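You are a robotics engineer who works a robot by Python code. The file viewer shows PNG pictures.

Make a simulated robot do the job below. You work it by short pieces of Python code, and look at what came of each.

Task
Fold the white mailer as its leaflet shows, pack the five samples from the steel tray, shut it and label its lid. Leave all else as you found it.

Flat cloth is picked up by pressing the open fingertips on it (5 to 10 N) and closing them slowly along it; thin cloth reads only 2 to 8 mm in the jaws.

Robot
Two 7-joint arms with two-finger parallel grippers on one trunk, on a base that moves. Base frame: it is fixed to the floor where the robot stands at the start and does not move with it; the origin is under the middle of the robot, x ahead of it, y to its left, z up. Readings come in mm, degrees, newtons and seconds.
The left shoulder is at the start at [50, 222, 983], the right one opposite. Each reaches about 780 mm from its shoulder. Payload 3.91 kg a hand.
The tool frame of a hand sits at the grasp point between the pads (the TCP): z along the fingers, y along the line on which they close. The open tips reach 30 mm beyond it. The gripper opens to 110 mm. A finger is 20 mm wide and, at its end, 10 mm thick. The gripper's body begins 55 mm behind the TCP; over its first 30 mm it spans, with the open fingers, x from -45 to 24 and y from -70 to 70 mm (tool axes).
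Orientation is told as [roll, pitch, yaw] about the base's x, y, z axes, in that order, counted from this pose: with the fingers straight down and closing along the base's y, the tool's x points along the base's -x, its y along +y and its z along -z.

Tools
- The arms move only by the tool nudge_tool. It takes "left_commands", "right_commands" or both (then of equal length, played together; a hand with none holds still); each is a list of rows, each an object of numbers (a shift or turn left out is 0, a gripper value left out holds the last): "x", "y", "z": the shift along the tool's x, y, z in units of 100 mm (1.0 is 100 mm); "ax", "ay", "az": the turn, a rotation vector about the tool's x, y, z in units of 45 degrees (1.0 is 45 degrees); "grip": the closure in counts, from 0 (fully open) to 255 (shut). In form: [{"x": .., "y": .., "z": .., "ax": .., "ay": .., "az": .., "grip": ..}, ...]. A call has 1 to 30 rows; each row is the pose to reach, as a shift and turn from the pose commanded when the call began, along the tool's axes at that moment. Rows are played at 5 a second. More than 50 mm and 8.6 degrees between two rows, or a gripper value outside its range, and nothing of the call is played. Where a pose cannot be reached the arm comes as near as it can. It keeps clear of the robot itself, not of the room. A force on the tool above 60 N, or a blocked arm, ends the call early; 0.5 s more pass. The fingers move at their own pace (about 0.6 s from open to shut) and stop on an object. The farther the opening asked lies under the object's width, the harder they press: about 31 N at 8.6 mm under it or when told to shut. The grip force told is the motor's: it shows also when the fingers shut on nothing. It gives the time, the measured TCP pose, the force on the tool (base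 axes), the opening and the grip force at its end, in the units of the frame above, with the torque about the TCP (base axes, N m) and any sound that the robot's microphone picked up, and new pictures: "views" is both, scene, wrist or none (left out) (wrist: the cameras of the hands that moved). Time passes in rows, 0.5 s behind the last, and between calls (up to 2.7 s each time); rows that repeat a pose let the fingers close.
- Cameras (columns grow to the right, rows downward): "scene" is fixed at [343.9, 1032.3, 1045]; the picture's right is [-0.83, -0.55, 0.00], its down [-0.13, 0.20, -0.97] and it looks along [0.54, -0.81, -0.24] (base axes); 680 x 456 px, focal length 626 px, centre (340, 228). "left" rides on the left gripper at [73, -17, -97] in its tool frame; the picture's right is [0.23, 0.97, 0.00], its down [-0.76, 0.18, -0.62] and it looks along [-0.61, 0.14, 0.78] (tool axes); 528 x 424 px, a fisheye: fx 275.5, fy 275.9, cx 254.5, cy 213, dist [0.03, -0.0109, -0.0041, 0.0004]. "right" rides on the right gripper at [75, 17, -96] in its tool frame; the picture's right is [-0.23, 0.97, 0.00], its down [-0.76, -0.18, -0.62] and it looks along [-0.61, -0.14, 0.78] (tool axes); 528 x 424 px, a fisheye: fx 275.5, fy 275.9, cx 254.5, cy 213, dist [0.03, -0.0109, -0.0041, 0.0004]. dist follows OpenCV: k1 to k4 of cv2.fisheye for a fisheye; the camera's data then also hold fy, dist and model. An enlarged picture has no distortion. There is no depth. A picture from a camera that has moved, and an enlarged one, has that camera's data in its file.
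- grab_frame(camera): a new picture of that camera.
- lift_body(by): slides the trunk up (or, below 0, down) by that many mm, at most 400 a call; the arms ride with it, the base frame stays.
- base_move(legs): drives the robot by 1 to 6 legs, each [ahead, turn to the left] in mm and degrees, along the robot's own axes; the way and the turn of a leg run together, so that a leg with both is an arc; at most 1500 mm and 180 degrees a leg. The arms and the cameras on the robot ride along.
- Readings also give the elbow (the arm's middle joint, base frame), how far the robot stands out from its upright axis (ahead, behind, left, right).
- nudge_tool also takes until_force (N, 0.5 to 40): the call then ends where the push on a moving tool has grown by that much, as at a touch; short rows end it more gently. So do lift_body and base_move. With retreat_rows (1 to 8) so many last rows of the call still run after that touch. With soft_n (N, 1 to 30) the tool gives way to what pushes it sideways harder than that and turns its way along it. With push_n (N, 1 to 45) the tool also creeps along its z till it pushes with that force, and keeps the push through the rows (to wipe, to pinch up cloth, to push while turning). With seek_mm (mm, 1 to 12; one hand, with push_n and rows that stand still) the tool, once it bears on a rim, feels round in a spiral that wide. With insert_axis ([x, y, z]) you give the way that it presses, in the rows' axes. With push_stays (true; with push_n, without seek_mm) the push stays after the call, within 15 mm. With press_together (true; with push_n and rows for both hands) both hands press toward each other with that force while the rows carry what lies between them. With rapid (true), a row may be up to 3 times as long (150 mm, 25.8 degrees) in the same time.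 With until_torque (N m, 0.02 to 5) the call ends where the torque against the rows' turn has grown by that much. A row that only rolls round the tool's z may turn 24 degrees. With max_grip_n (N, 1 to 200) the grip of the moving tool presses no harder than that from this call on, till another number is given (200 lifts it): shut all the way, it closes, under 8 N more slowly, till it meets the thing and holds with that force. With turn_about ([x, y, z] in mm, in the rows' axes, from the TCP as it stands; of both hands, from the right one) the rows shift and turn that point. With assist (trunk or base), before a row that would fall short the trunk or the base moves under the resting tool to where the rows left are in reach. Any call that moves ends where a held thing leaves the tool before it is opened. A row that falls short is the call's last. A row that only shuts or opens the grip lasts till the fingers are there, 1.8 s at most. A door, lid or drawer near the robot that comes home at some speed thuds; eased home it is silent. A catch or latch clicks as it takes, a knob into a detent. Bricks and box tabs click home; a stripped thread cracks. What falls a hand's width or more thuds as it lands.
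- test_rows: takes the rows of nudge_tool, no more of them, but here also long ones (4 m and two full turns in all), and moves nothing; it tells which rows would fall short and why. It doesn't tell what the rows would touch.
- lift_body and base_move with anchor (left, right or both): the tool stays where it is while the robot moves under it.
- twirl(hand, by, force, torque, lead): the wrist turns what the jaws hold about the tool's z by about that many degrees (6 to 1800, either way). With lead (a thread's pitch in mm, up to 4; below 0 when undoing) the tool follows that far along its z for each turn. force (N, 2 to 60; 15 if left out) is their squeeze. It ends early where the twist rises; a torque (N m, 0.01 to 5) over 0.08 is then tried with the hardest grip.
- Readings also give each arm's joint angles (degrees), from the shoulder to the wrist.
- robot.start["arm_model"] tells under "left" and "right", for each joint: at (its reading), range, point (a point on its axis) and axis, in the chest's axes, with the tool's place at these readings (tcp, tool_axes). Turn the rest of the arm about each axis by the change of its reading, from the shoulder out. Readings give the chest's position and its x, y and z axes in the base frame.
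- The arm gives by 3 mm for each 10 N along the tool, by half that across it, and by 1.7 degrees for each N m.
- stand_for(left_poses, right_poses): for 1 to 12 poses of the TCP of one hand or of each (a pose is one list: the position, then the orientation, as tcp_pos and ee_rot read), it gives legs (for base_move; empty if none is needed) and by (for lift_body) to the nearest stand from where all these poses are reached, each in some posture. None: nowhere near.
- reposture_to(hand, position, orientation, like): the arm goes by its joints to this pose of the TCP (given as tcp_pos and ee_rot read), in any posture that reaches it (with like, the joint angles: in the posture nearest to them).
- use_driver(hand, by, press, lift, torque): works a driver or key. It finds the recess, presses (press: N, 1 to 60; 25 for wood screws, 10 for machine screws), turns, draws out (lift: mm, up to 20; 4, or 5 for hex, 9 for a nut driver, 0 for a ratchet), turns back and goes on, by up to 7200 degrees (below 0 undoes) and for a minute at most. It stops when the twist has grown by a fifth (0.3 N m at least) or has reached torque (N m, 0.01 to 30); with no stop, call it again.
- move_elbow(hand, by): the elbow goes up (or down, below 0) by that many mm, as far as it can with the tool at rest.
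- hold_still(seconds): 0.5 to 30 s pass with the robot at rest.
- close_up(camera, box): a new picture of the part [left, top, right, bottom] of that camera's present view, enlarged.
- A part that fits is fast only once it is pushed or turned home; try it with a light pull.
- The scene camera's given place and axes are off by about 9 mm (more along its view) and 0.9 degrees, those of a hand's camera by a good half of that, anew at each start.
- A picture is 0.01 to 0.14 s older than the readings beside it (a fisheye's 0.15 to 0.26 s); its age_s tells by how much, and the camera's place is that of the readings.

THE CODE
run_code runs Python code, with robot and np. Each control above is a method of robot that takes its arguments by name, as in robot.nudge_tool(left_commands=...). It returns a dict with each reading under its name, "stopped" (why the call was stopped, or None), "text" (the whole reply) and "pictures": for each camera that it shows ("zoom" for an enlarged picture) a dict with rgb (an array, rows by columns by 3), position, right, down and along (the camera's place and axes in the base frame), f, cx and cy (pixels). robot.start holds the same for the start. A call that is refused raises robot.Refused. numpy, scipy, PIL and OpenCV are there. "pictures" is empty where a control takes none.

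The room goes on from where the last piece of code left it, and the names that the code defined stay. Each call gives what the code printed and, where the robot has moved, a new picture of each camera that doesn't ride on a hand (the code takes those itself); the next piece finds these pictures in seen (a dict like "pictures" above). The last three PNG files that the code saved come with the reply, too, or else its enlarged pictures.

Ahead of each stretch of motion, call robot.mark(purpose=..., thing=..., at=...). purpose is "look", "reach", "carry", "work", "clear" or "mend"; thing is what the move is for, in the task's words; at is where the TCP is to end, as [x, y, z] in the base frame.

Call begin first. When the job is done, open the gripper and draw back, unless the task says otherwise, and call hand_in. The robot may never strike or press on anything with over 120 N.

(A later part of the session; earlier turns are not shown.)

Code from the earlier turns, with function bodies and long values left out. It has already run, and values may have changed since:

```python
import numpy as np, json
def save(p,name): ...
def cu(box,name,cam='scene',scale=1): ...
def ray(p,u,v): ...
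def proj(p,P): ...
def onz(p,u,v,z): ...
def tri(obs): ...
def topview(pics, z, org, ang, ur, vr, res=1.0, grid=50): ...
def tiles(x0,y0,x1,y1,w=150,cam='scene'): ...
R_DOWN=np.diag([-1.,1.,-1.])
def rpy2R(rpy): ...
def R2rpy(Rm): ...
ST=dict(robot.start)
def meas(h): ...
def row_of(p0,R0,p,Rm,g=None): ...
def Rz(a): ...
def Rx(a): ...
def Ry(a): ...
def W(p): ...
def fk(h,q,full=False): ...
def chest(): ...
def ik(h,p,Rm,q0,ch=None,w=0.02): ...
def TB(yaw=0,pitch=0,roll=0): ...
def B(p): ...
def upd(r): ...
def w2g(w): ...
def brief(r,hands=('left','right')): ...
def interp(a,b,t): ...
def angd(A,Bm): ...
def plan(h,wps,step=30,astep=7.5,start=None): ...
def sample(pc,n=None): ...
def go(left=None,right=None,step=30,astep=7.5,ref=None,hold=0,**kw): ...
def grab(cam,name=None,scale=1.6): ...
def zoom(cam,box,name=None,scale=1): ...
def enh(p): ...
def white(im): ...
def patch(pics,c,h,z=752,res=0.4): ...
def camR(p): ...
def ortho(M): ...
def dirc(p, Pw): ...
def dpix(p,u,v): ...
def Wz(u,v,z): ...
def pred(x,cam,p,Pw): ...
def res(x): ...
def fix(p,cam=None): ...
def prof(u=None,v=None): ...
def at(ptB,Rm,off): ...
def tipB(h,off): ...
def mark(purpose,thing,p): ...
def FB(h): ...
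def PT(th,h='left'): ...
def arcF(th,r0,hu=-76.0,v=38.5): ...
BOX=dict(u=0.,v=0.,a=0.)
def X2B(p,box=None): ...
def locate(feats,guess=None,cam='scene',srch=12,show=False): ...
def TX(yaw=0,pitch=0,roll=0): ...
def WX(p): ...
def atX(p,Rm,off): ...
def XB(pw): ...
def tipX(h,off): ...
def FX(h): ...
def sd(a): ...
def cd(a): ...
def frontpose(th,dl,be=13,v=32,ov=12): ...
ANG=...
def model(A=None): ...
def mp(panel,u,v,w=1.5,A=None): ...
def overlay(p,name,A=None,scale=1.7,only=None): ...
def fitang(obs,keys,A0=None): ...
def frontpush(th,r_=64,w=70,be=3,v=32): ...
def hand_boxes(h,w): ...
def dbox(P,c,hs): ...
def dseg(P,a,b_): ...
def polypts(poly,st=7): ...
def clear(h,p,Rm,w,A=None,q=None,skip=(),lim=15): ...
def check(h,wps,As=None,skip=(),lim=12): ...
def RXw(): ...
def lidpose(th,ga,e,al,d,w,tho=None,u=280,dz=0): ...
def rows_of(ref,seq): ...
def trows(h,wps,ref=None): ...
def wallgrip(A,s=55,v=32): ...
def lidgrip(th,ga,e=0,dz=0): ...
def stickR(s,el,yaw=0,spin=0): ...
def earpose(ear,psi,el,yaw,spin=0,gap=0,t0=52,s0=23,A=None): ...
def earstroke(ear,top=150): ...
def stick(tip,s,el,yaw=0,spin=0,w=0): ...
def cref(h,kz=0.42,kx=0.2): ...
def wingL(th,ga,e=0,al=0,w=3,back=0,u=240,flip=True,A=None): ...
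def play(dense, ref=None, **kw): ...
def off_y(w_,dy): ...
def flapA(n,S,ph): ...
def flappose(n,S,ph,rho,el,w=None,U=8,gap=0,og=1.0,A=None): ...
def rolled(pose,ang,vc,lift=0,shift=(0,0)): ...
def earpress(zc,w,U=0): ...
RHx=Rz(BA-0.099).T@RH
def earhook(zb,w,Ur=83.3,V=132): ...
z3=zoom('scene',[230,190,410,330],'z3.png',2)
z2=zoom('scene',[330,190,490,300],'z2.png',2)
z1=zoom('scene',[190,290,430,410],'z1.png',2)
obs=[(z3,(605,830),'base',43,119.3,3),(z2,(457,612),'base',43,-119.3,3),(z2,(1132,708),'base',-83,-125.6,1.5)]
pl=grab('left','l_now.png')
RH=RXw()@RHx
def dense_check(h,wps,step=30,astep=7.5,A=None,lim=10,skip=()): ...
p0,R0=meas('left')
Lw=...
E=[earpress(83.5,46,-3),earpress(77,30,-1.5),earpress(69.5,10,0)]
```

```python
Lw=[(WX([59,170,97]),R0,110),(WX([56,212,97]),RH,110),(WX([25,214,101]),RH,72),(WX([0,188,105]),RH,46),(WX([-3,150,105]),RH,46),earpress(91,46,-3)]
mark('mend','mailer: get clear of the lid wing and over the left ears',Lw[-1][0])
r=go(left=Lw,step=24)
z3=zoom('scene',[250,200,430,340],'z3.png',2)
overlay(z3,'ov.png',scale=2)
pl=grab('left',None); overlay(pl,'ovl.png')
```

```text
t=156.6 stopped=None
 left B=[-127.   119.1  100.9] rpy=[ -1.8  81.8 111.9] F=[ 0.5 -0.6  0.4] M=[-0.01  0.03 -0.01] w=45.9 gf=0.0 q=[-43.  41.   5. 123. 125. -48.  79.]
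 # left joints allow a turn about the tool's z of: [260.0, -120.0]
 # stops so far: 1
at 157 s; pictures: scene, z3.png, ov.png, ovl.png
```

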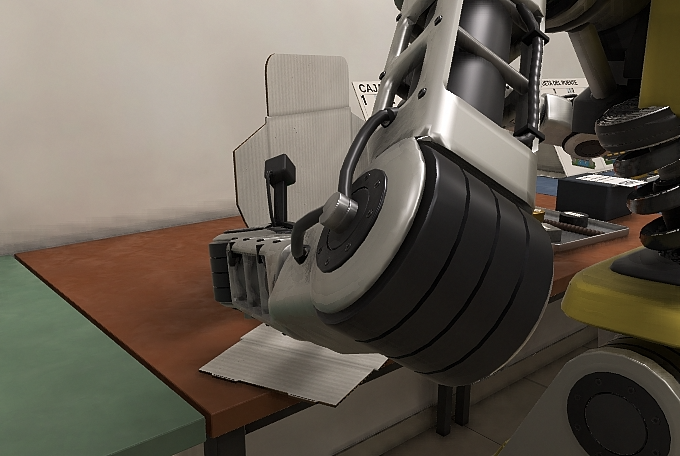

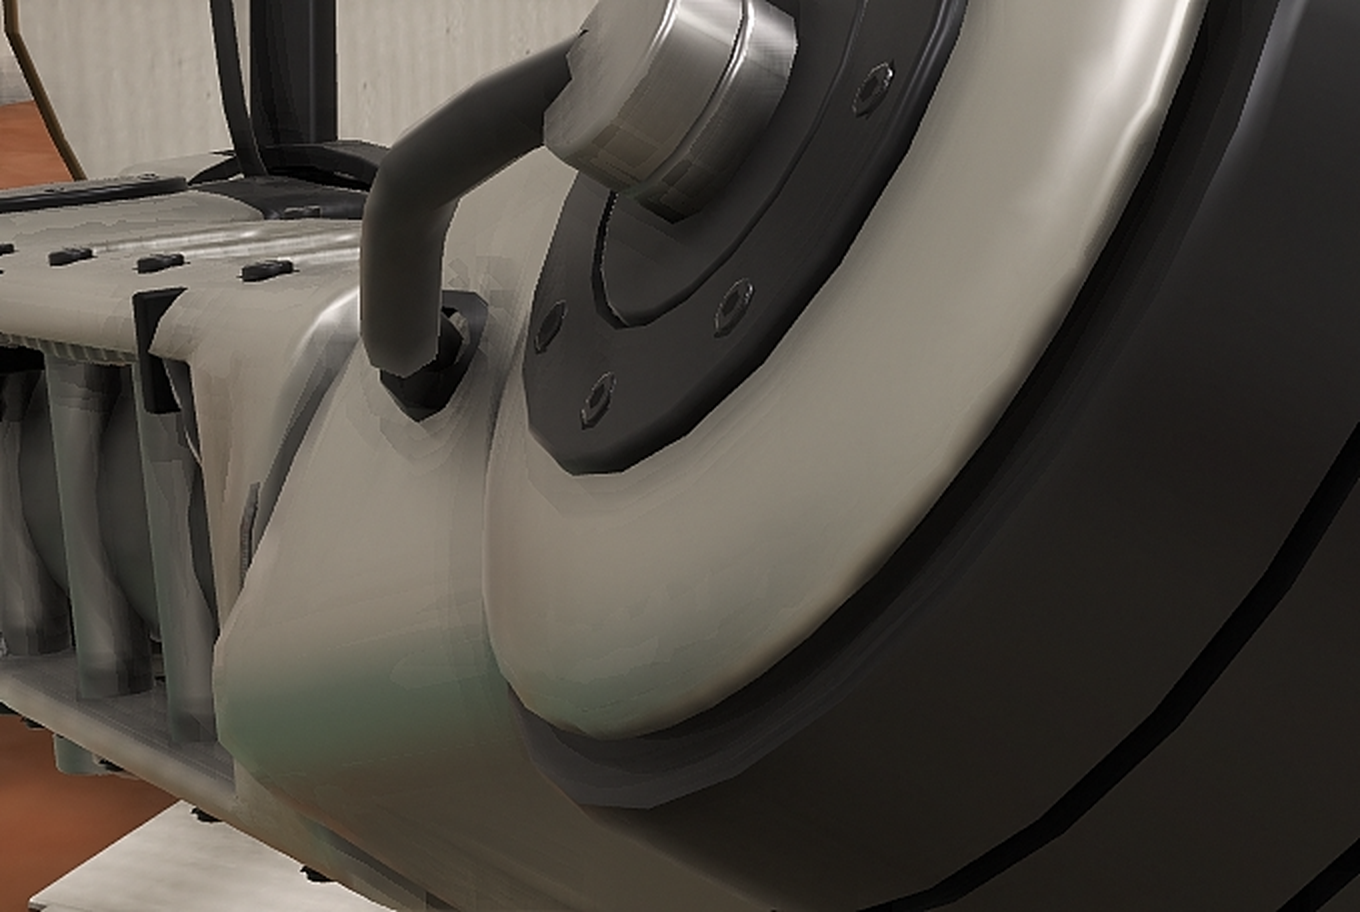

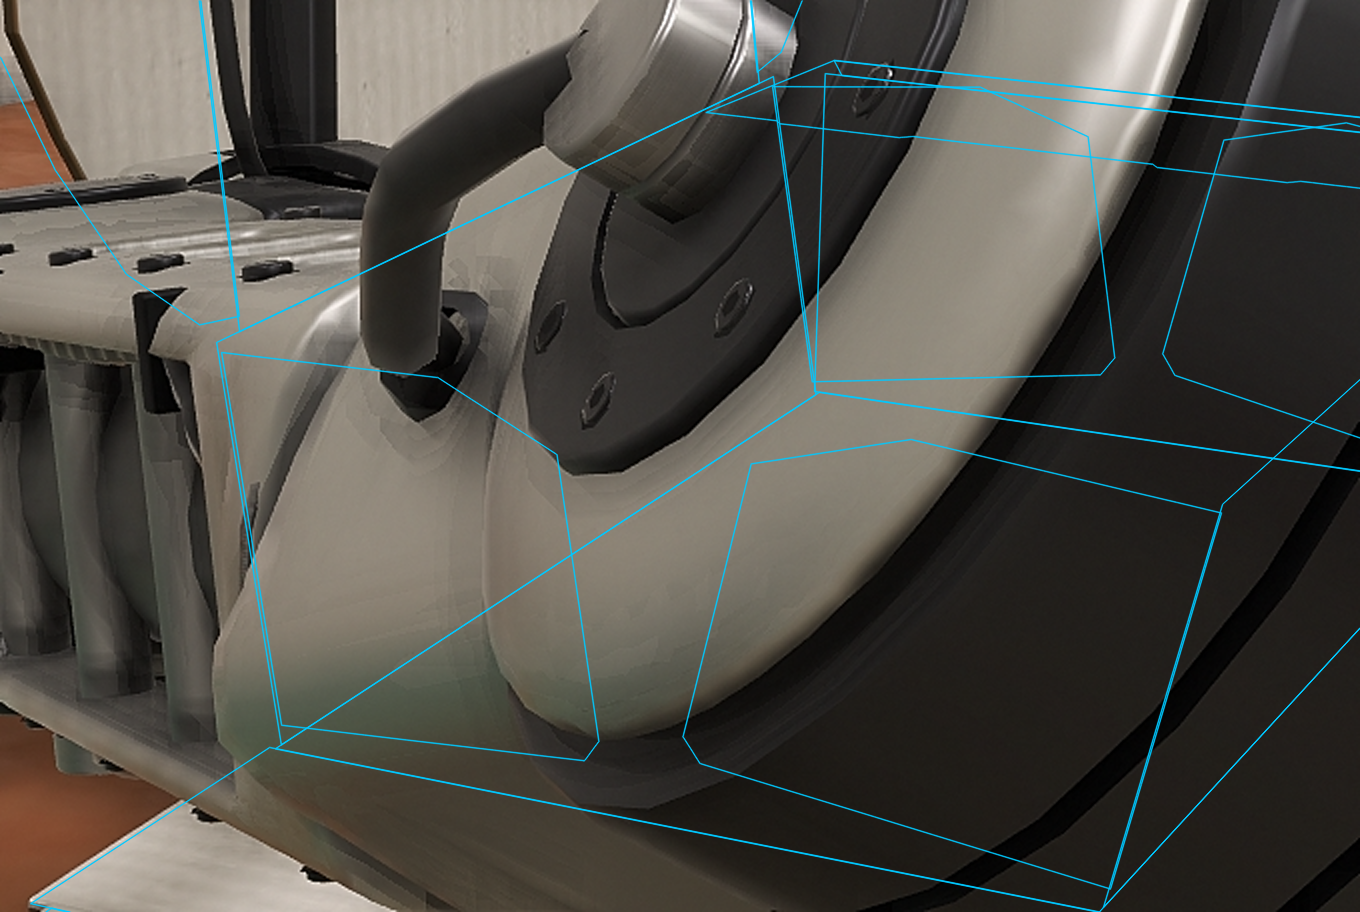

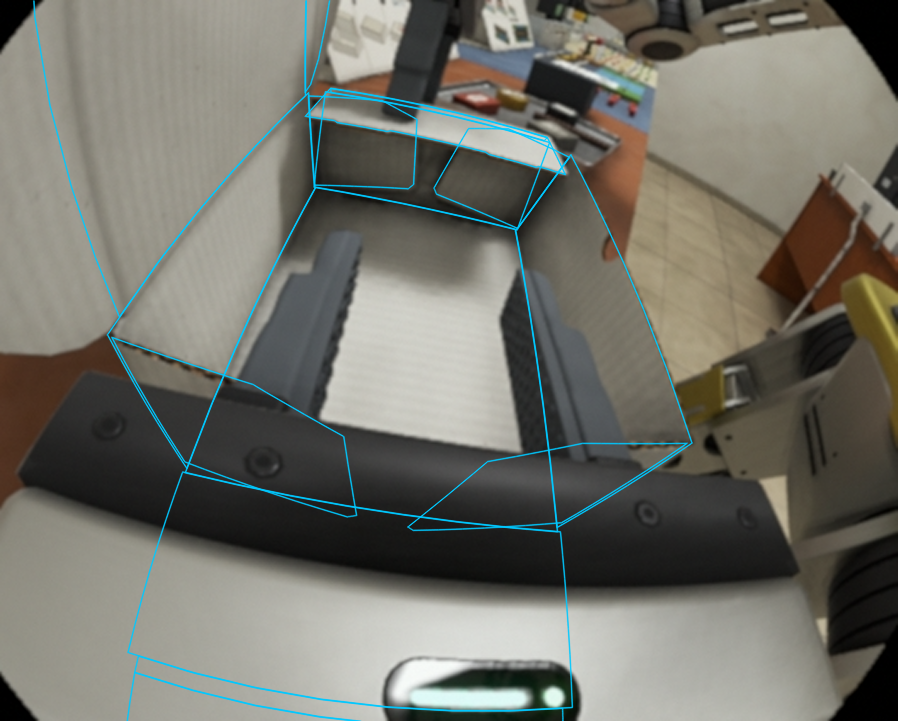

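```python
print([k for k in ST if 'elbow' in k], B(ST['left_elbow']))
mark('work','mailer: hold front and back wall upright by the ears',E[-1][0])
r=go(left=[E[0]+(4,),earpress(80.5,38,-2.3)+(3,),E[1]+(3,),earpress(73.5,20,-0.7)+(3,),earpress(70,10,0)+(3,)],until_force=18)
pl=grab('left',None); overlay(pl,'ovl.png',A=dict(F=87.5,Bk=87.5))
pr=grab('right',None); overlay(pr,'ovr.png',A=dict(F=87.5,Bk=87.5))
print(B(ST['left_elbow']))
```

```text
['left_elbow', 'right_elbow'] [-468.8  368.4  213.1]
t=158.5 stopped=None
 left B=[-124.5  120.4   79.8] rpy=[  0.8  81.9 113.8] F=[-1.5 -0.4  4.5] M=[ 0.08 -0.03 -0.01] w=8.5 gf=0.0 q=[-40.  39.   2. 118. 125. -50.  76.]
 # left joints allow a turn about the tool's z of: [260.0, -120.0]
 # stops so far: 1
[-462.8  358.8  200.9]
at 158 s; pictures: scene, ovl.png, ovr.png
```

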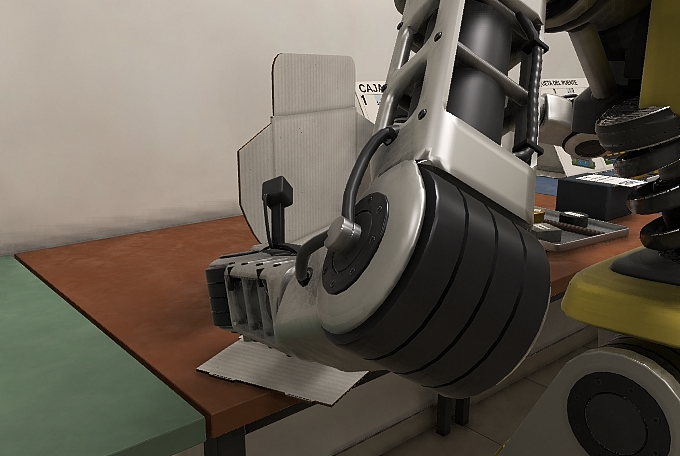

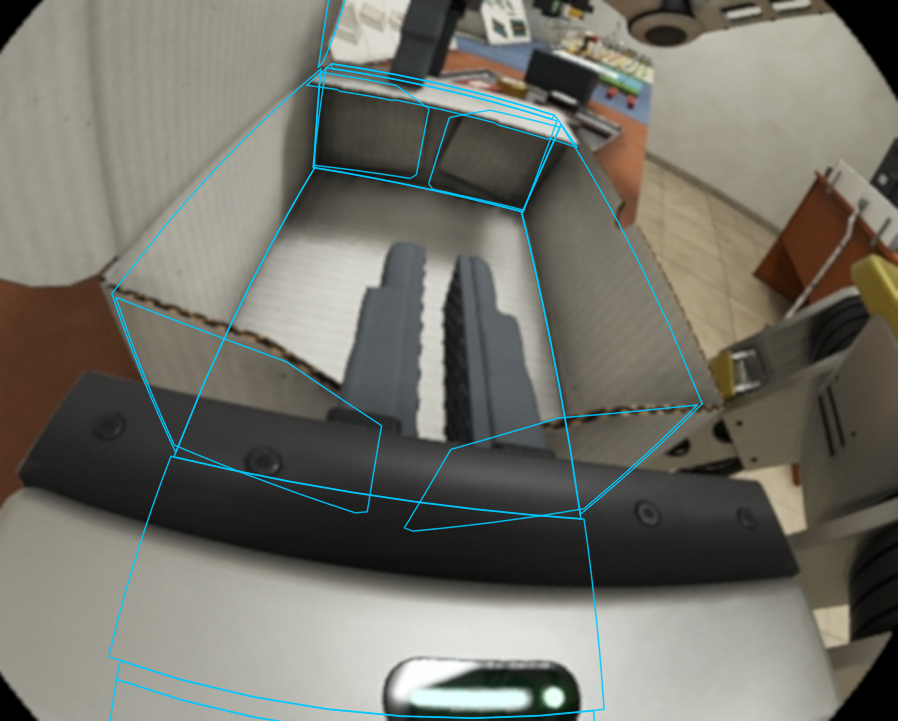

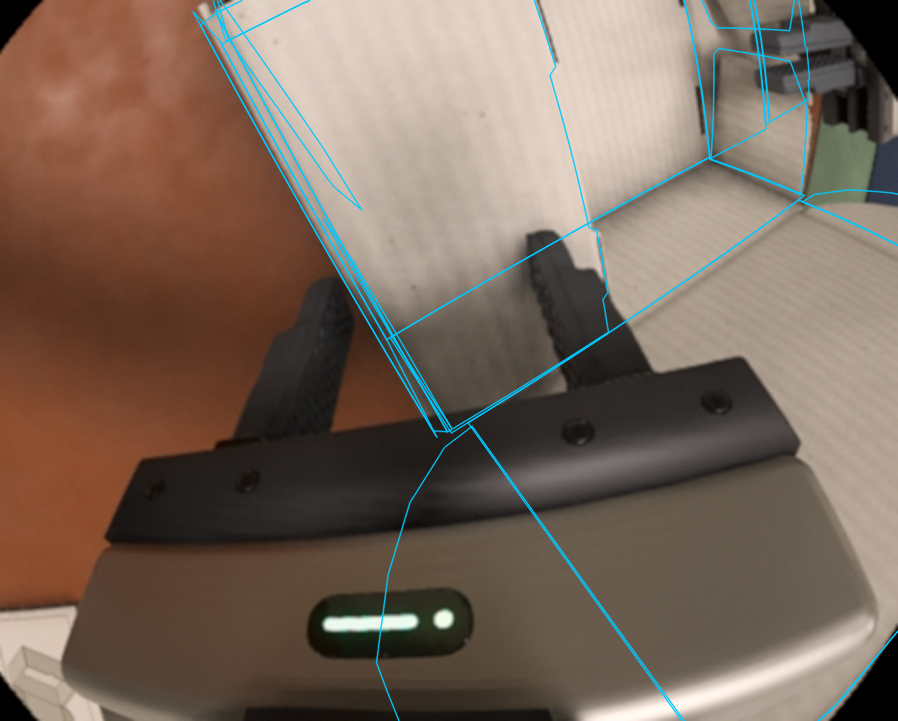

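```python
z1=zoom('scene',[180,320,400,415],'z1.png',2)
zl=zoom('left',[160,20,380,150],'zl.png',2)
pl=grab('left','l_now.png',2.4); pl['scale']=2.4
```

```text
at 158 s; pictures: z1.png, zl.png, l_now.png
```

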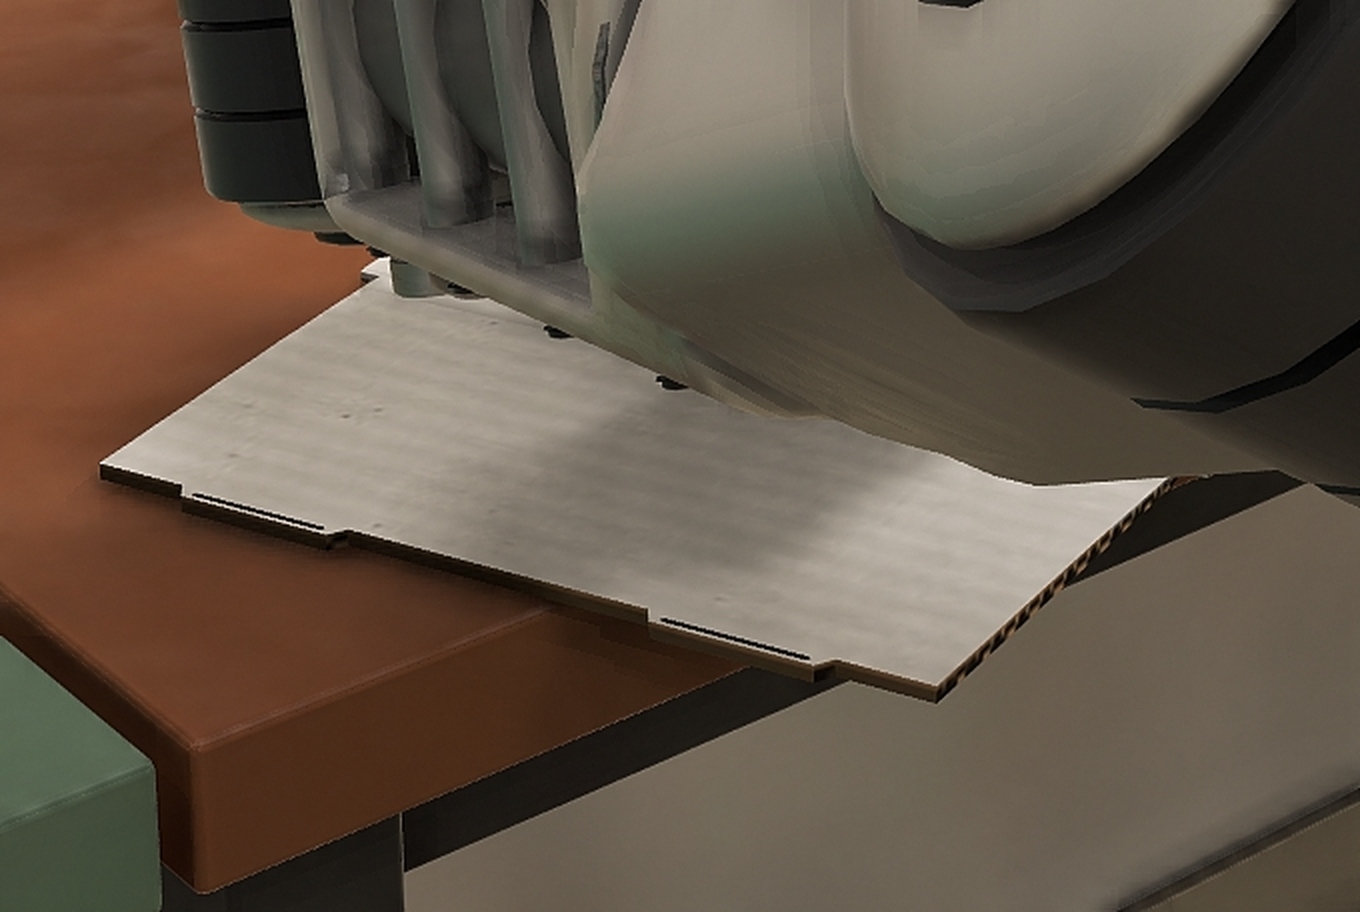

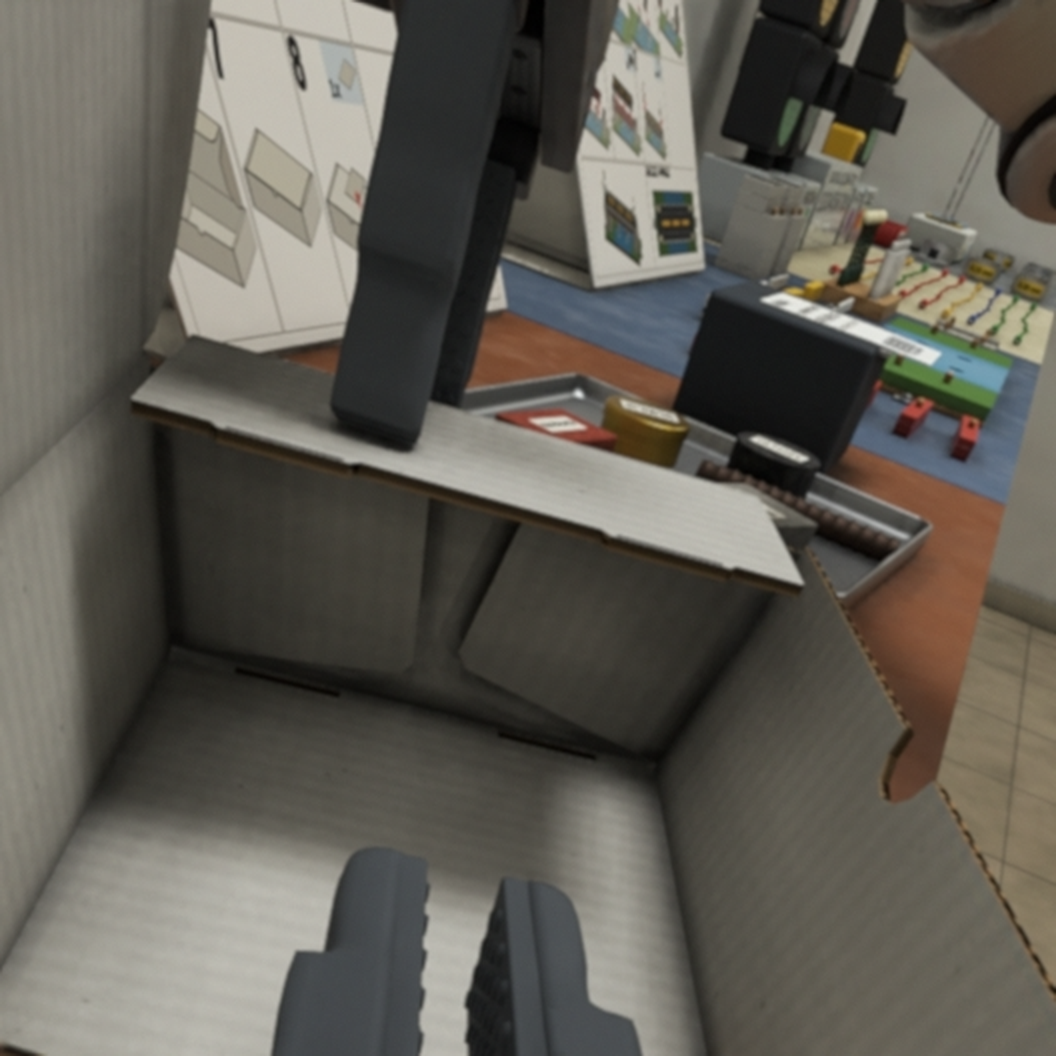

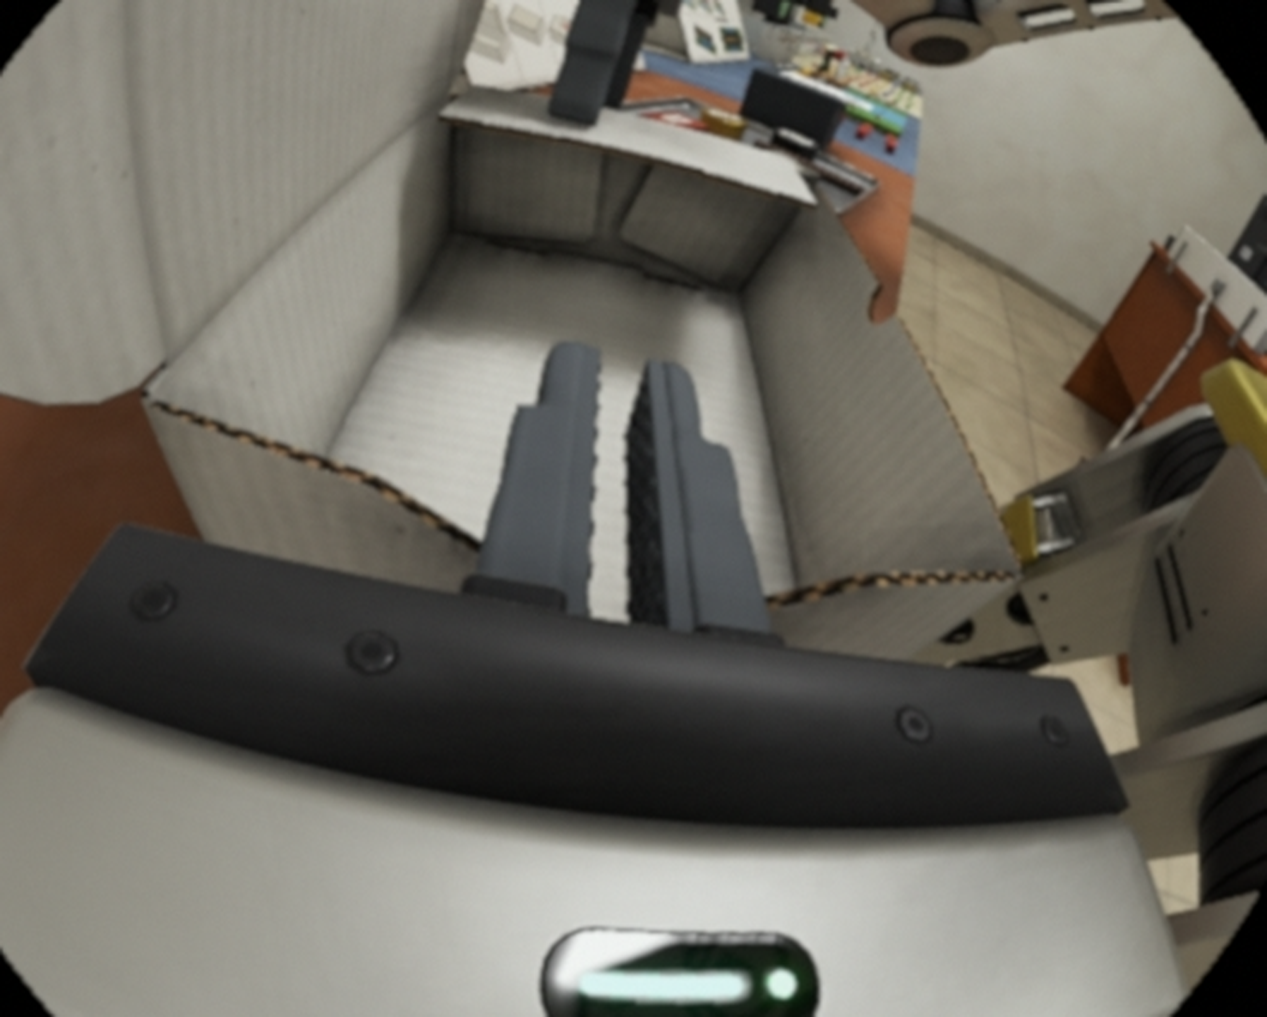

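```python
fitang([(z1,(100,463),'IL',76,286.7,3),(z1,(938,686),'IL',-76,286.7,3),(z1,(360,270),'SL',83.3,203.6,3),(zl,(288,682),'base',43,-119.3,3),(zl,(547,746),'base',-43,-119.3,3)],['u','v','a'])
fitang([(pl,(1020,575),'F',-159.5,123.5),(zl,(909,732),'F',-159.5,-11),(zl,(938,785),'F',-159.5,11),(zl,(808,553),'F',-159.5,-123.5)],['F'])
fitang([(pl,(146,397),'Bk',160,123.5),(pl,(367,476),'eBL',155,175)],['Bk','eBL'])
fitang([(pl,(878,578),'eFL',-154.5,175)],['eFL'])
fitang([(zl,(459,655),'eFR',-89,-200,3)],['eFR'])
print(mp('eFL',-154.5,175),mp('eFL',-142,200),mp('eBL',155,175),mp('eBL',142,200),mp('eFR',-154.5,-175))
for h in ('left','right'): print(h,XB(meas(h)[0]),R2rpy(RXw().T@meas(h)[1]),ST[h+'_gripper_width'],ST[h+'_contact_force'])
overlay(zl,'ov.png',scale=2)
```

```text
{'u': -76.3, 'v': 9.6, 'a': 22.8} res [-0.5  1.  -1.2  0.9  4.6 -5.2 -3.   5.  -2.   4.2]
{'F': 78.1} res [ 2.9  9.4 -2.9  5.1 -3.3  4.8 -3.4 -2.5]
{'Bk': 83.8, 'eBL': 81.2} res [-11.4  10.4   5.1   3.2]
{'eFL': 74.3} res [-15.6   7. ]
{'eFR': 88.6} res [-3.7 -0.4]
[-47.3 136.7  83.1] [-21.2 143.4  75.8] [ 38.2 130.4  79.7] [ 12.2 134.3  69.4] [ -45.4 -123.7   83.5]
left [ -1.7 120.8  79.8] [ 0.8 81.9 91. ] 8.5 [-1.6, 0.0, 4.5]
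right [  20.6 -113.2  104.1] [22.5  0.  -7.2] 60.9 [0.6, 0.7, 1.5]
at 158 s; pictures: ov.png
```

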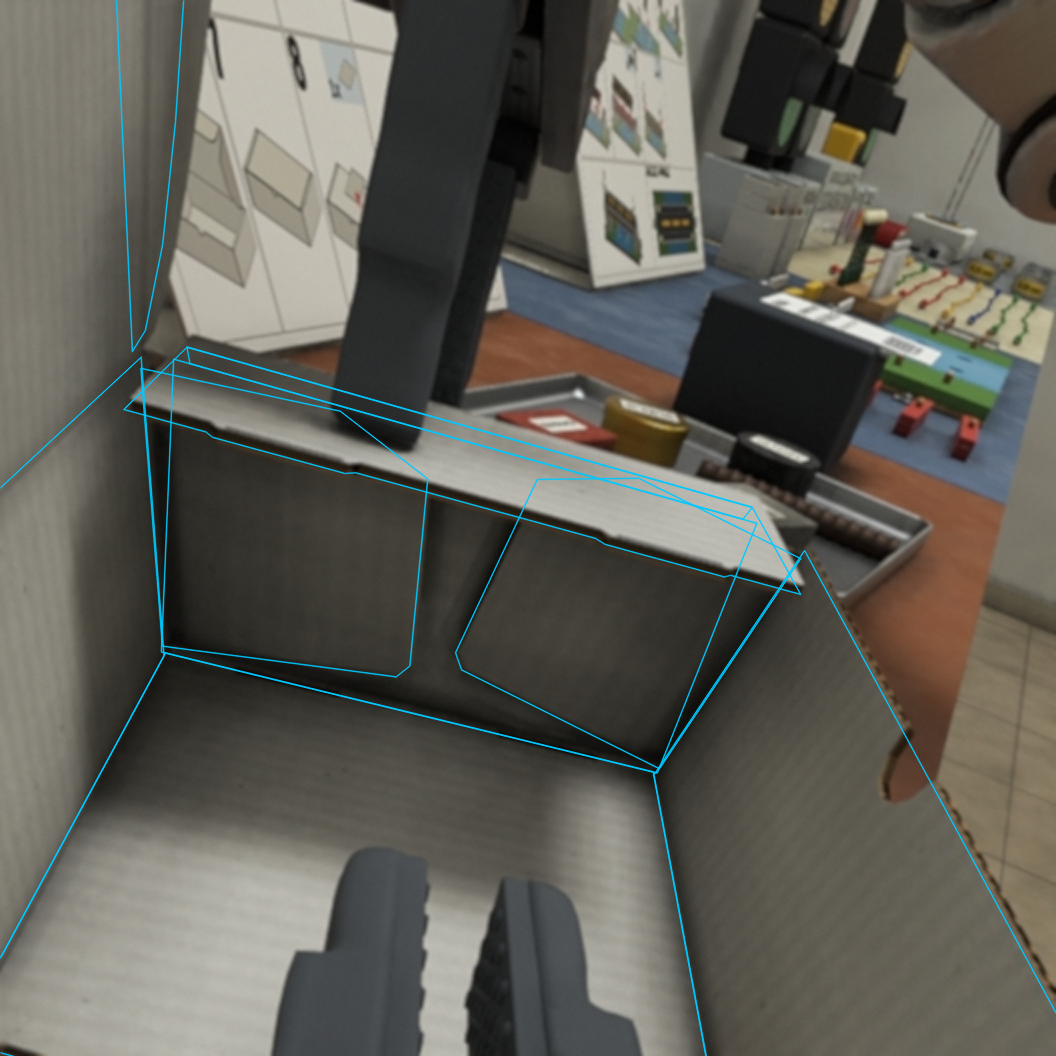

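```python
RH=RXw()@RHx
mark('mend','mailer: hold front and back wall upright by the ears',earpress(67,16,-2)[0])
r=go(left=[earpress(79,10,-2)+(8,),earpress(82,35,-5.5)+(4,),earpress(77.5,35,-5.5)+(3,),earpress(72,26,-4)+(3,),earpress(66.5,17,-2)+(3,)],until_force=16)
zl=zoom('left',[160,10,380,140],'zl.png',2)
pl=grab('left','l_now.png',2.4); pl['scale']=2.4
overlay(zl,'ov.png',A=dict(F=88,Bk=88),scale=2)
```

```text
t=160.5 stopped=None
 left B=[-126.6  120.6   78.8] rpy=[ -1.2  82.2 111.7] F=[-4.4  1.7 13.9] M=[0.33 0.11 0.03] w=15.0 gf=0.1 q=[-40.  39.   2. 118. 125. -51.  76.]
 # left joints allow a turn about the tool's z of: [260.0, -120.0]
 # stops so far: 1
at 160 s; pictures: scene, zl.png, l_now.png, ov.png
```

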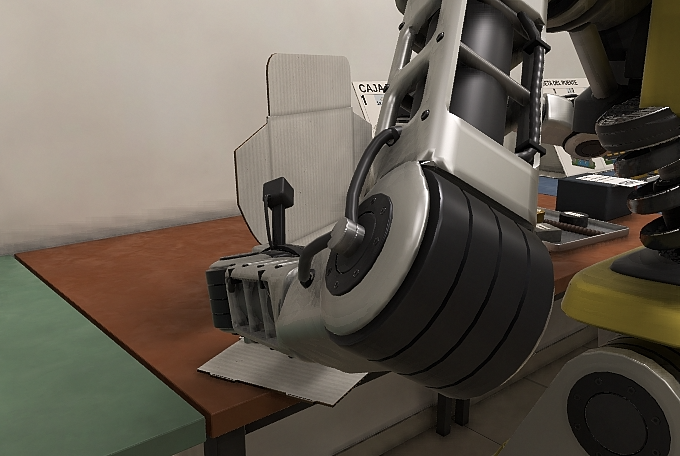

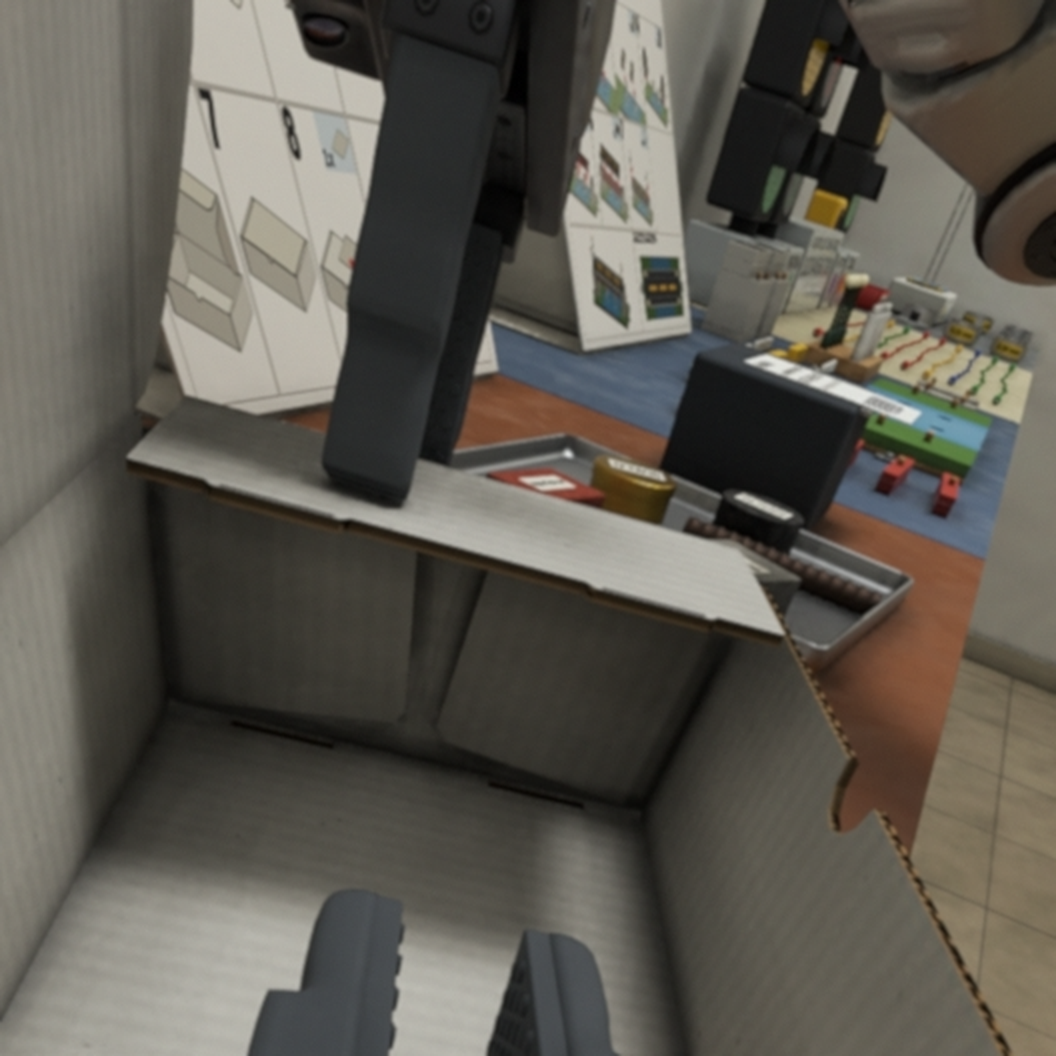

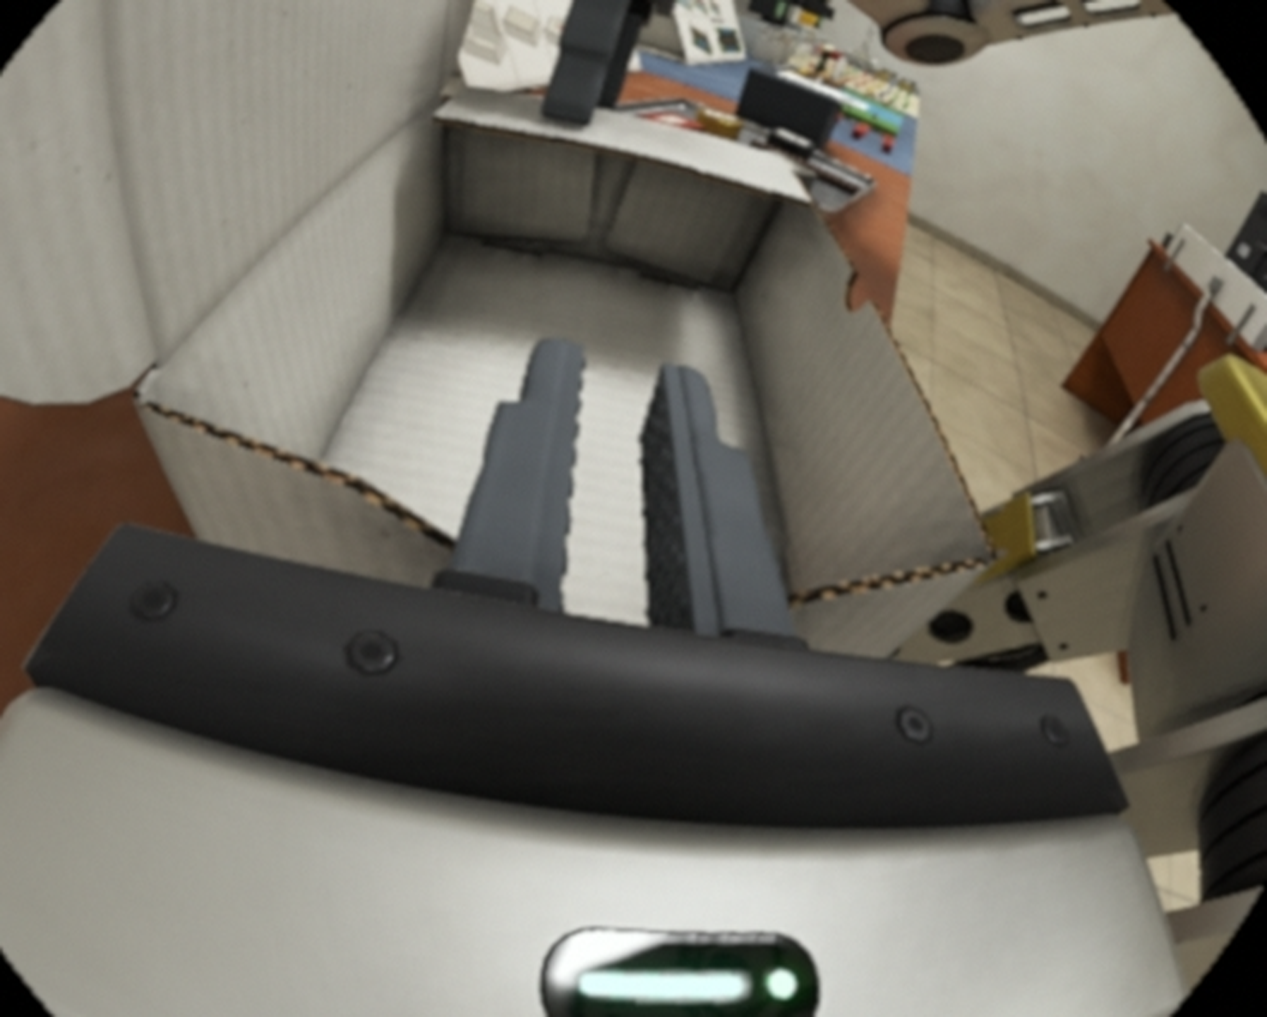

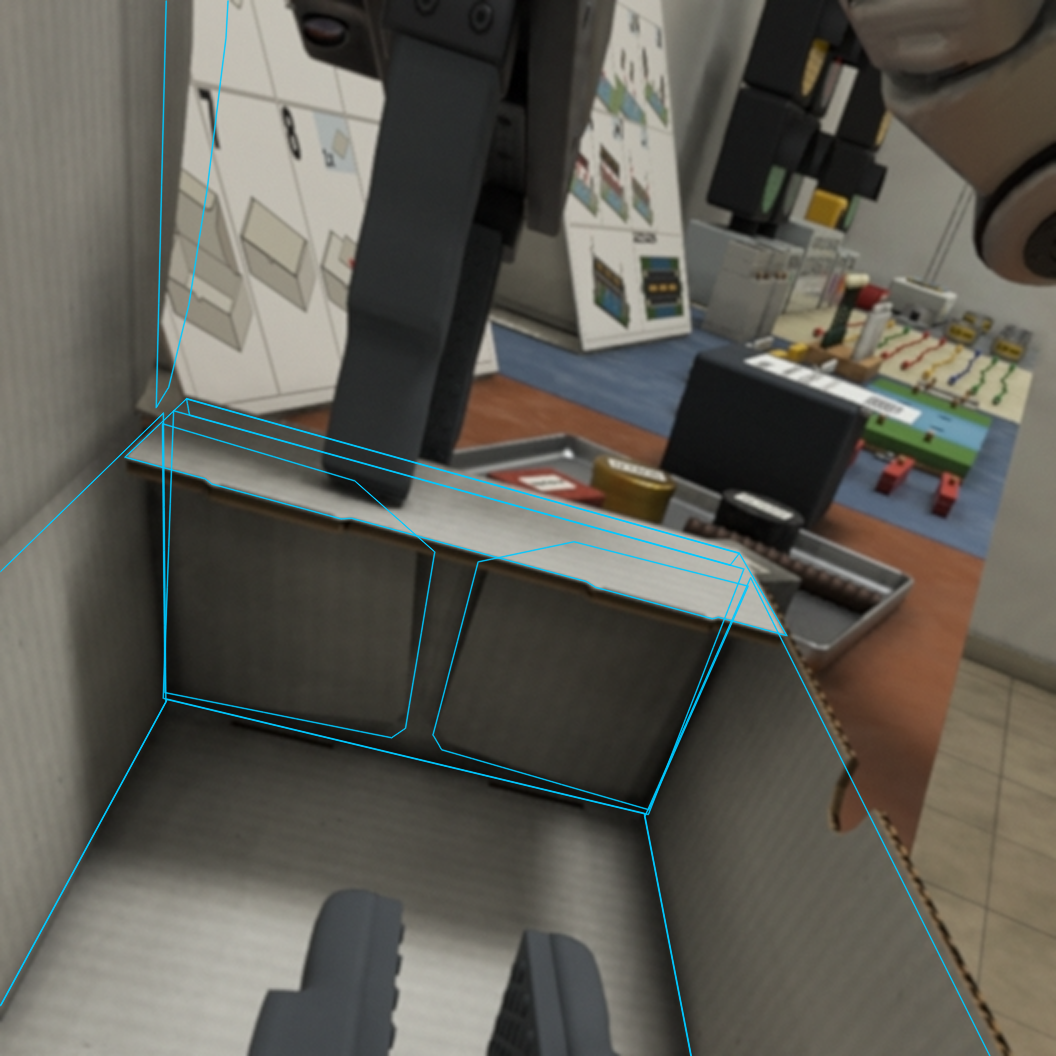

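```python
ANG.update(F=86,Bk=84.5)
Rw=[flappose('R',S,ph,rho,el,U=U) for S,ph,rho,el,U in ((88,100,54,72,17),(88.5,115,55,76,14),(89,130,55,80,11),(89.5,145,55,84,9),(90,160,55,88,8))]
mark('work','mailer: roll the right inner wall over the ears',Rw[-1][0])
r=go(right=[w+(7,) for w in Rw],astep=4,until_force=20)
zl=zoom('left',[160,10,380,140],'zl.png',2)
overlay(zl,'ov.png',A=flapA('R',90,160),scale=2)
pr=grab('right',None); overlay(pr,'ovr.png',A=flapA('R',90,160))
```

```text
t=163.0 stopped=None
 right B=[-24.3 -92.5  62.2] rpy=[ 2.2 -0.2 23. ] F=[0.6 2.5 2.8] M=[ 0.06 -0.   -0.05] w=28.7 gf=0.7 q=[  50.   22.  -71.  106. -124.   99. -128.]
 # right joints allow a turn about the tool's z of: [310.0, -50.0]
 # stops so far: 1
at 163 s; pictures: scene, zl.png, ov.png, ovr.png
```

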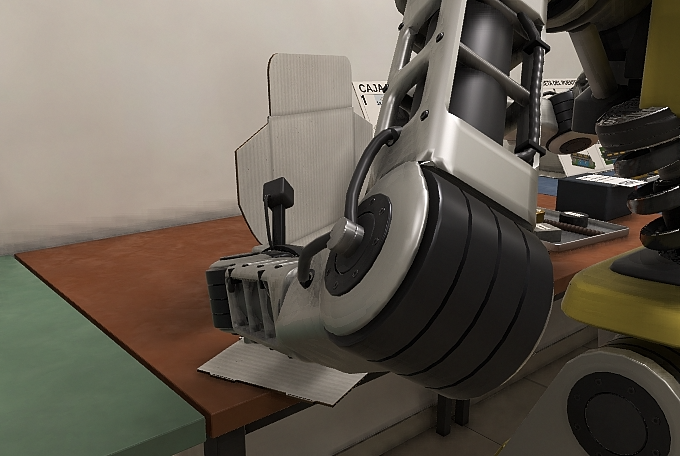

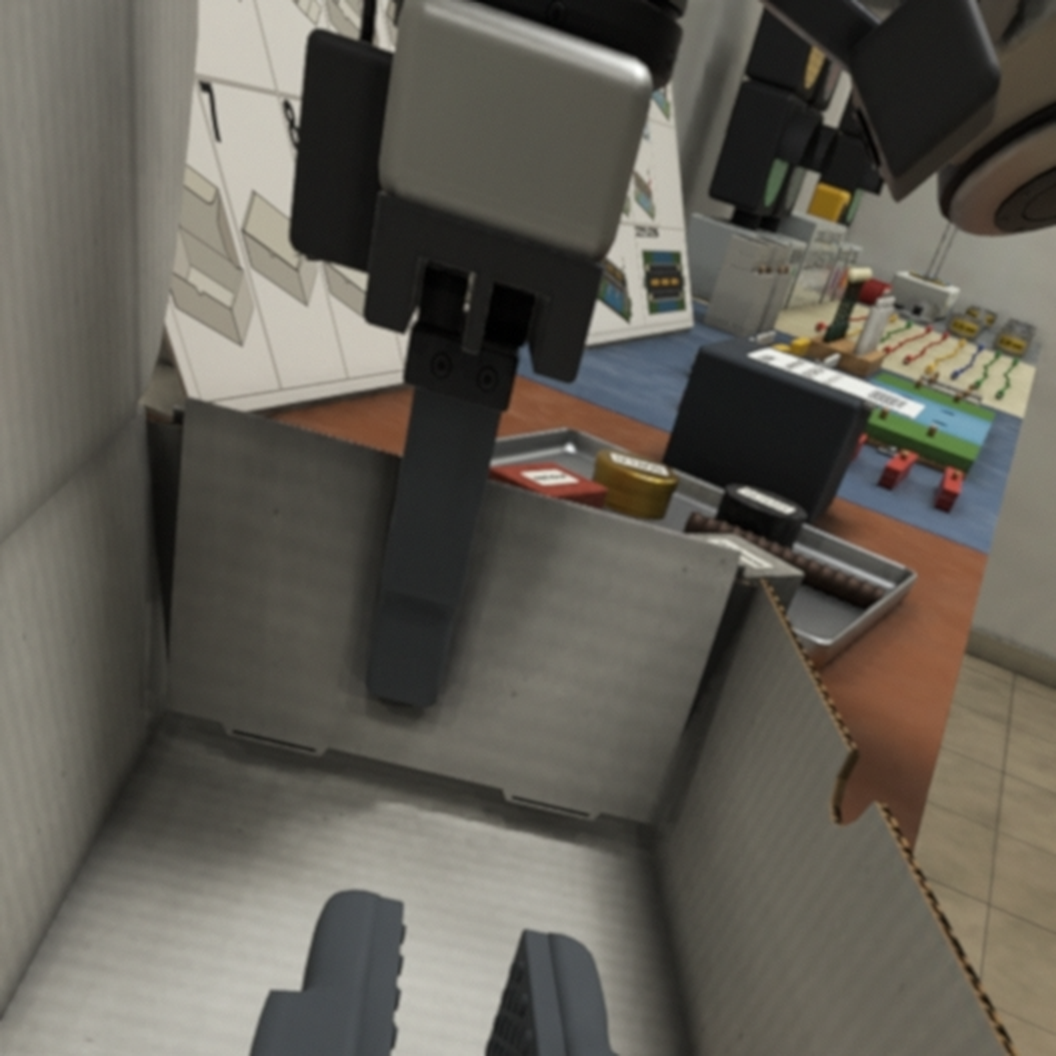

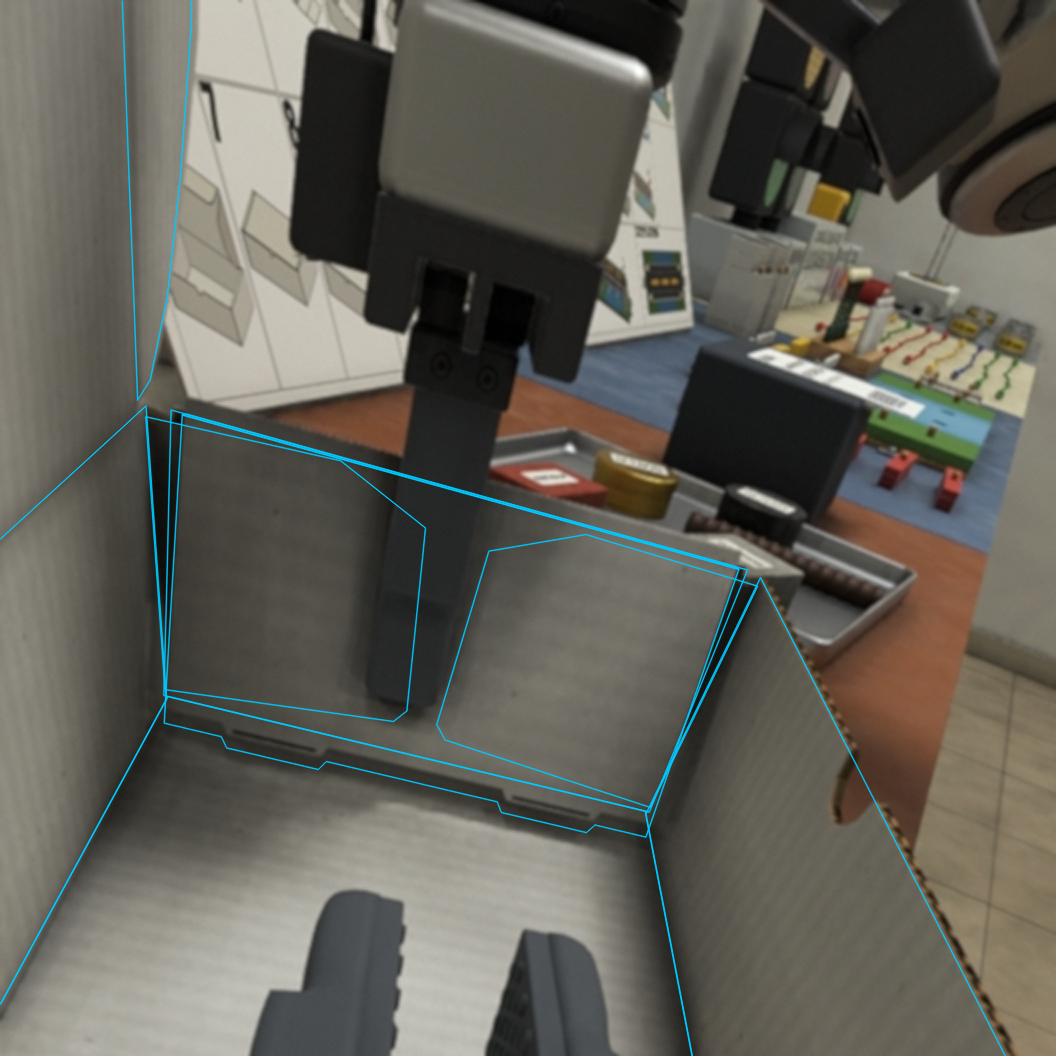

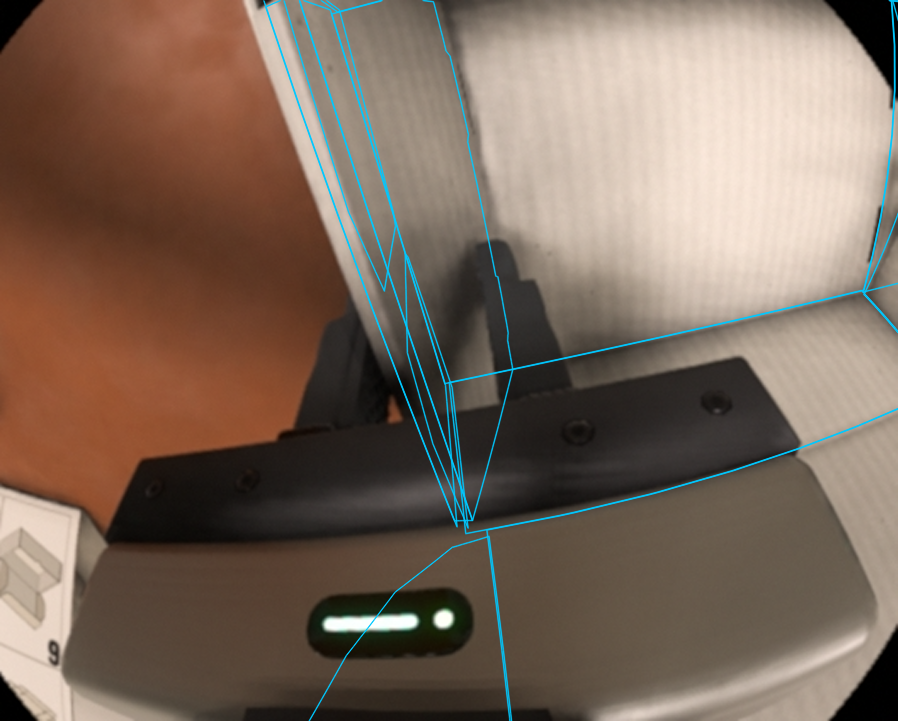

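```python
RD=RXw()@R_DOWN
Rw=[flappose('R',90,170,55,90)+(5,),(WX([6,-121.6,54]),RD,12.5,3),(WX([6,-122.3,53]),RD,0,3)]
mark('work','mailer: press the right inner wall home',Rw[-1][0])
r=go(right=Rw,hold=2,until_force=25)
zl=zoom('left',[160,10,380,140],'zl.png',2)
pr=grab('right',None); overlay(pr,'ovr.png',A=flapA('R',90,180))
```

```text
t=164.3 stopped=None
 right B=[ -21.6 -101.1   58.1] rpy=[-0.2 -0.3 22.9] F=[ 3.6  1.6 12.1] M=[-0.07 -0.01  0.  ] w=8.5 gf=31.3 q=[  50.   22.  -72.  106. -126.   99. -128.]
 # right joints allow a turn about the tool's z of: [320.0, -50.0]
 # stops so far: 1
at 164 s; pictures: scene, zl.png, ovr.png
```

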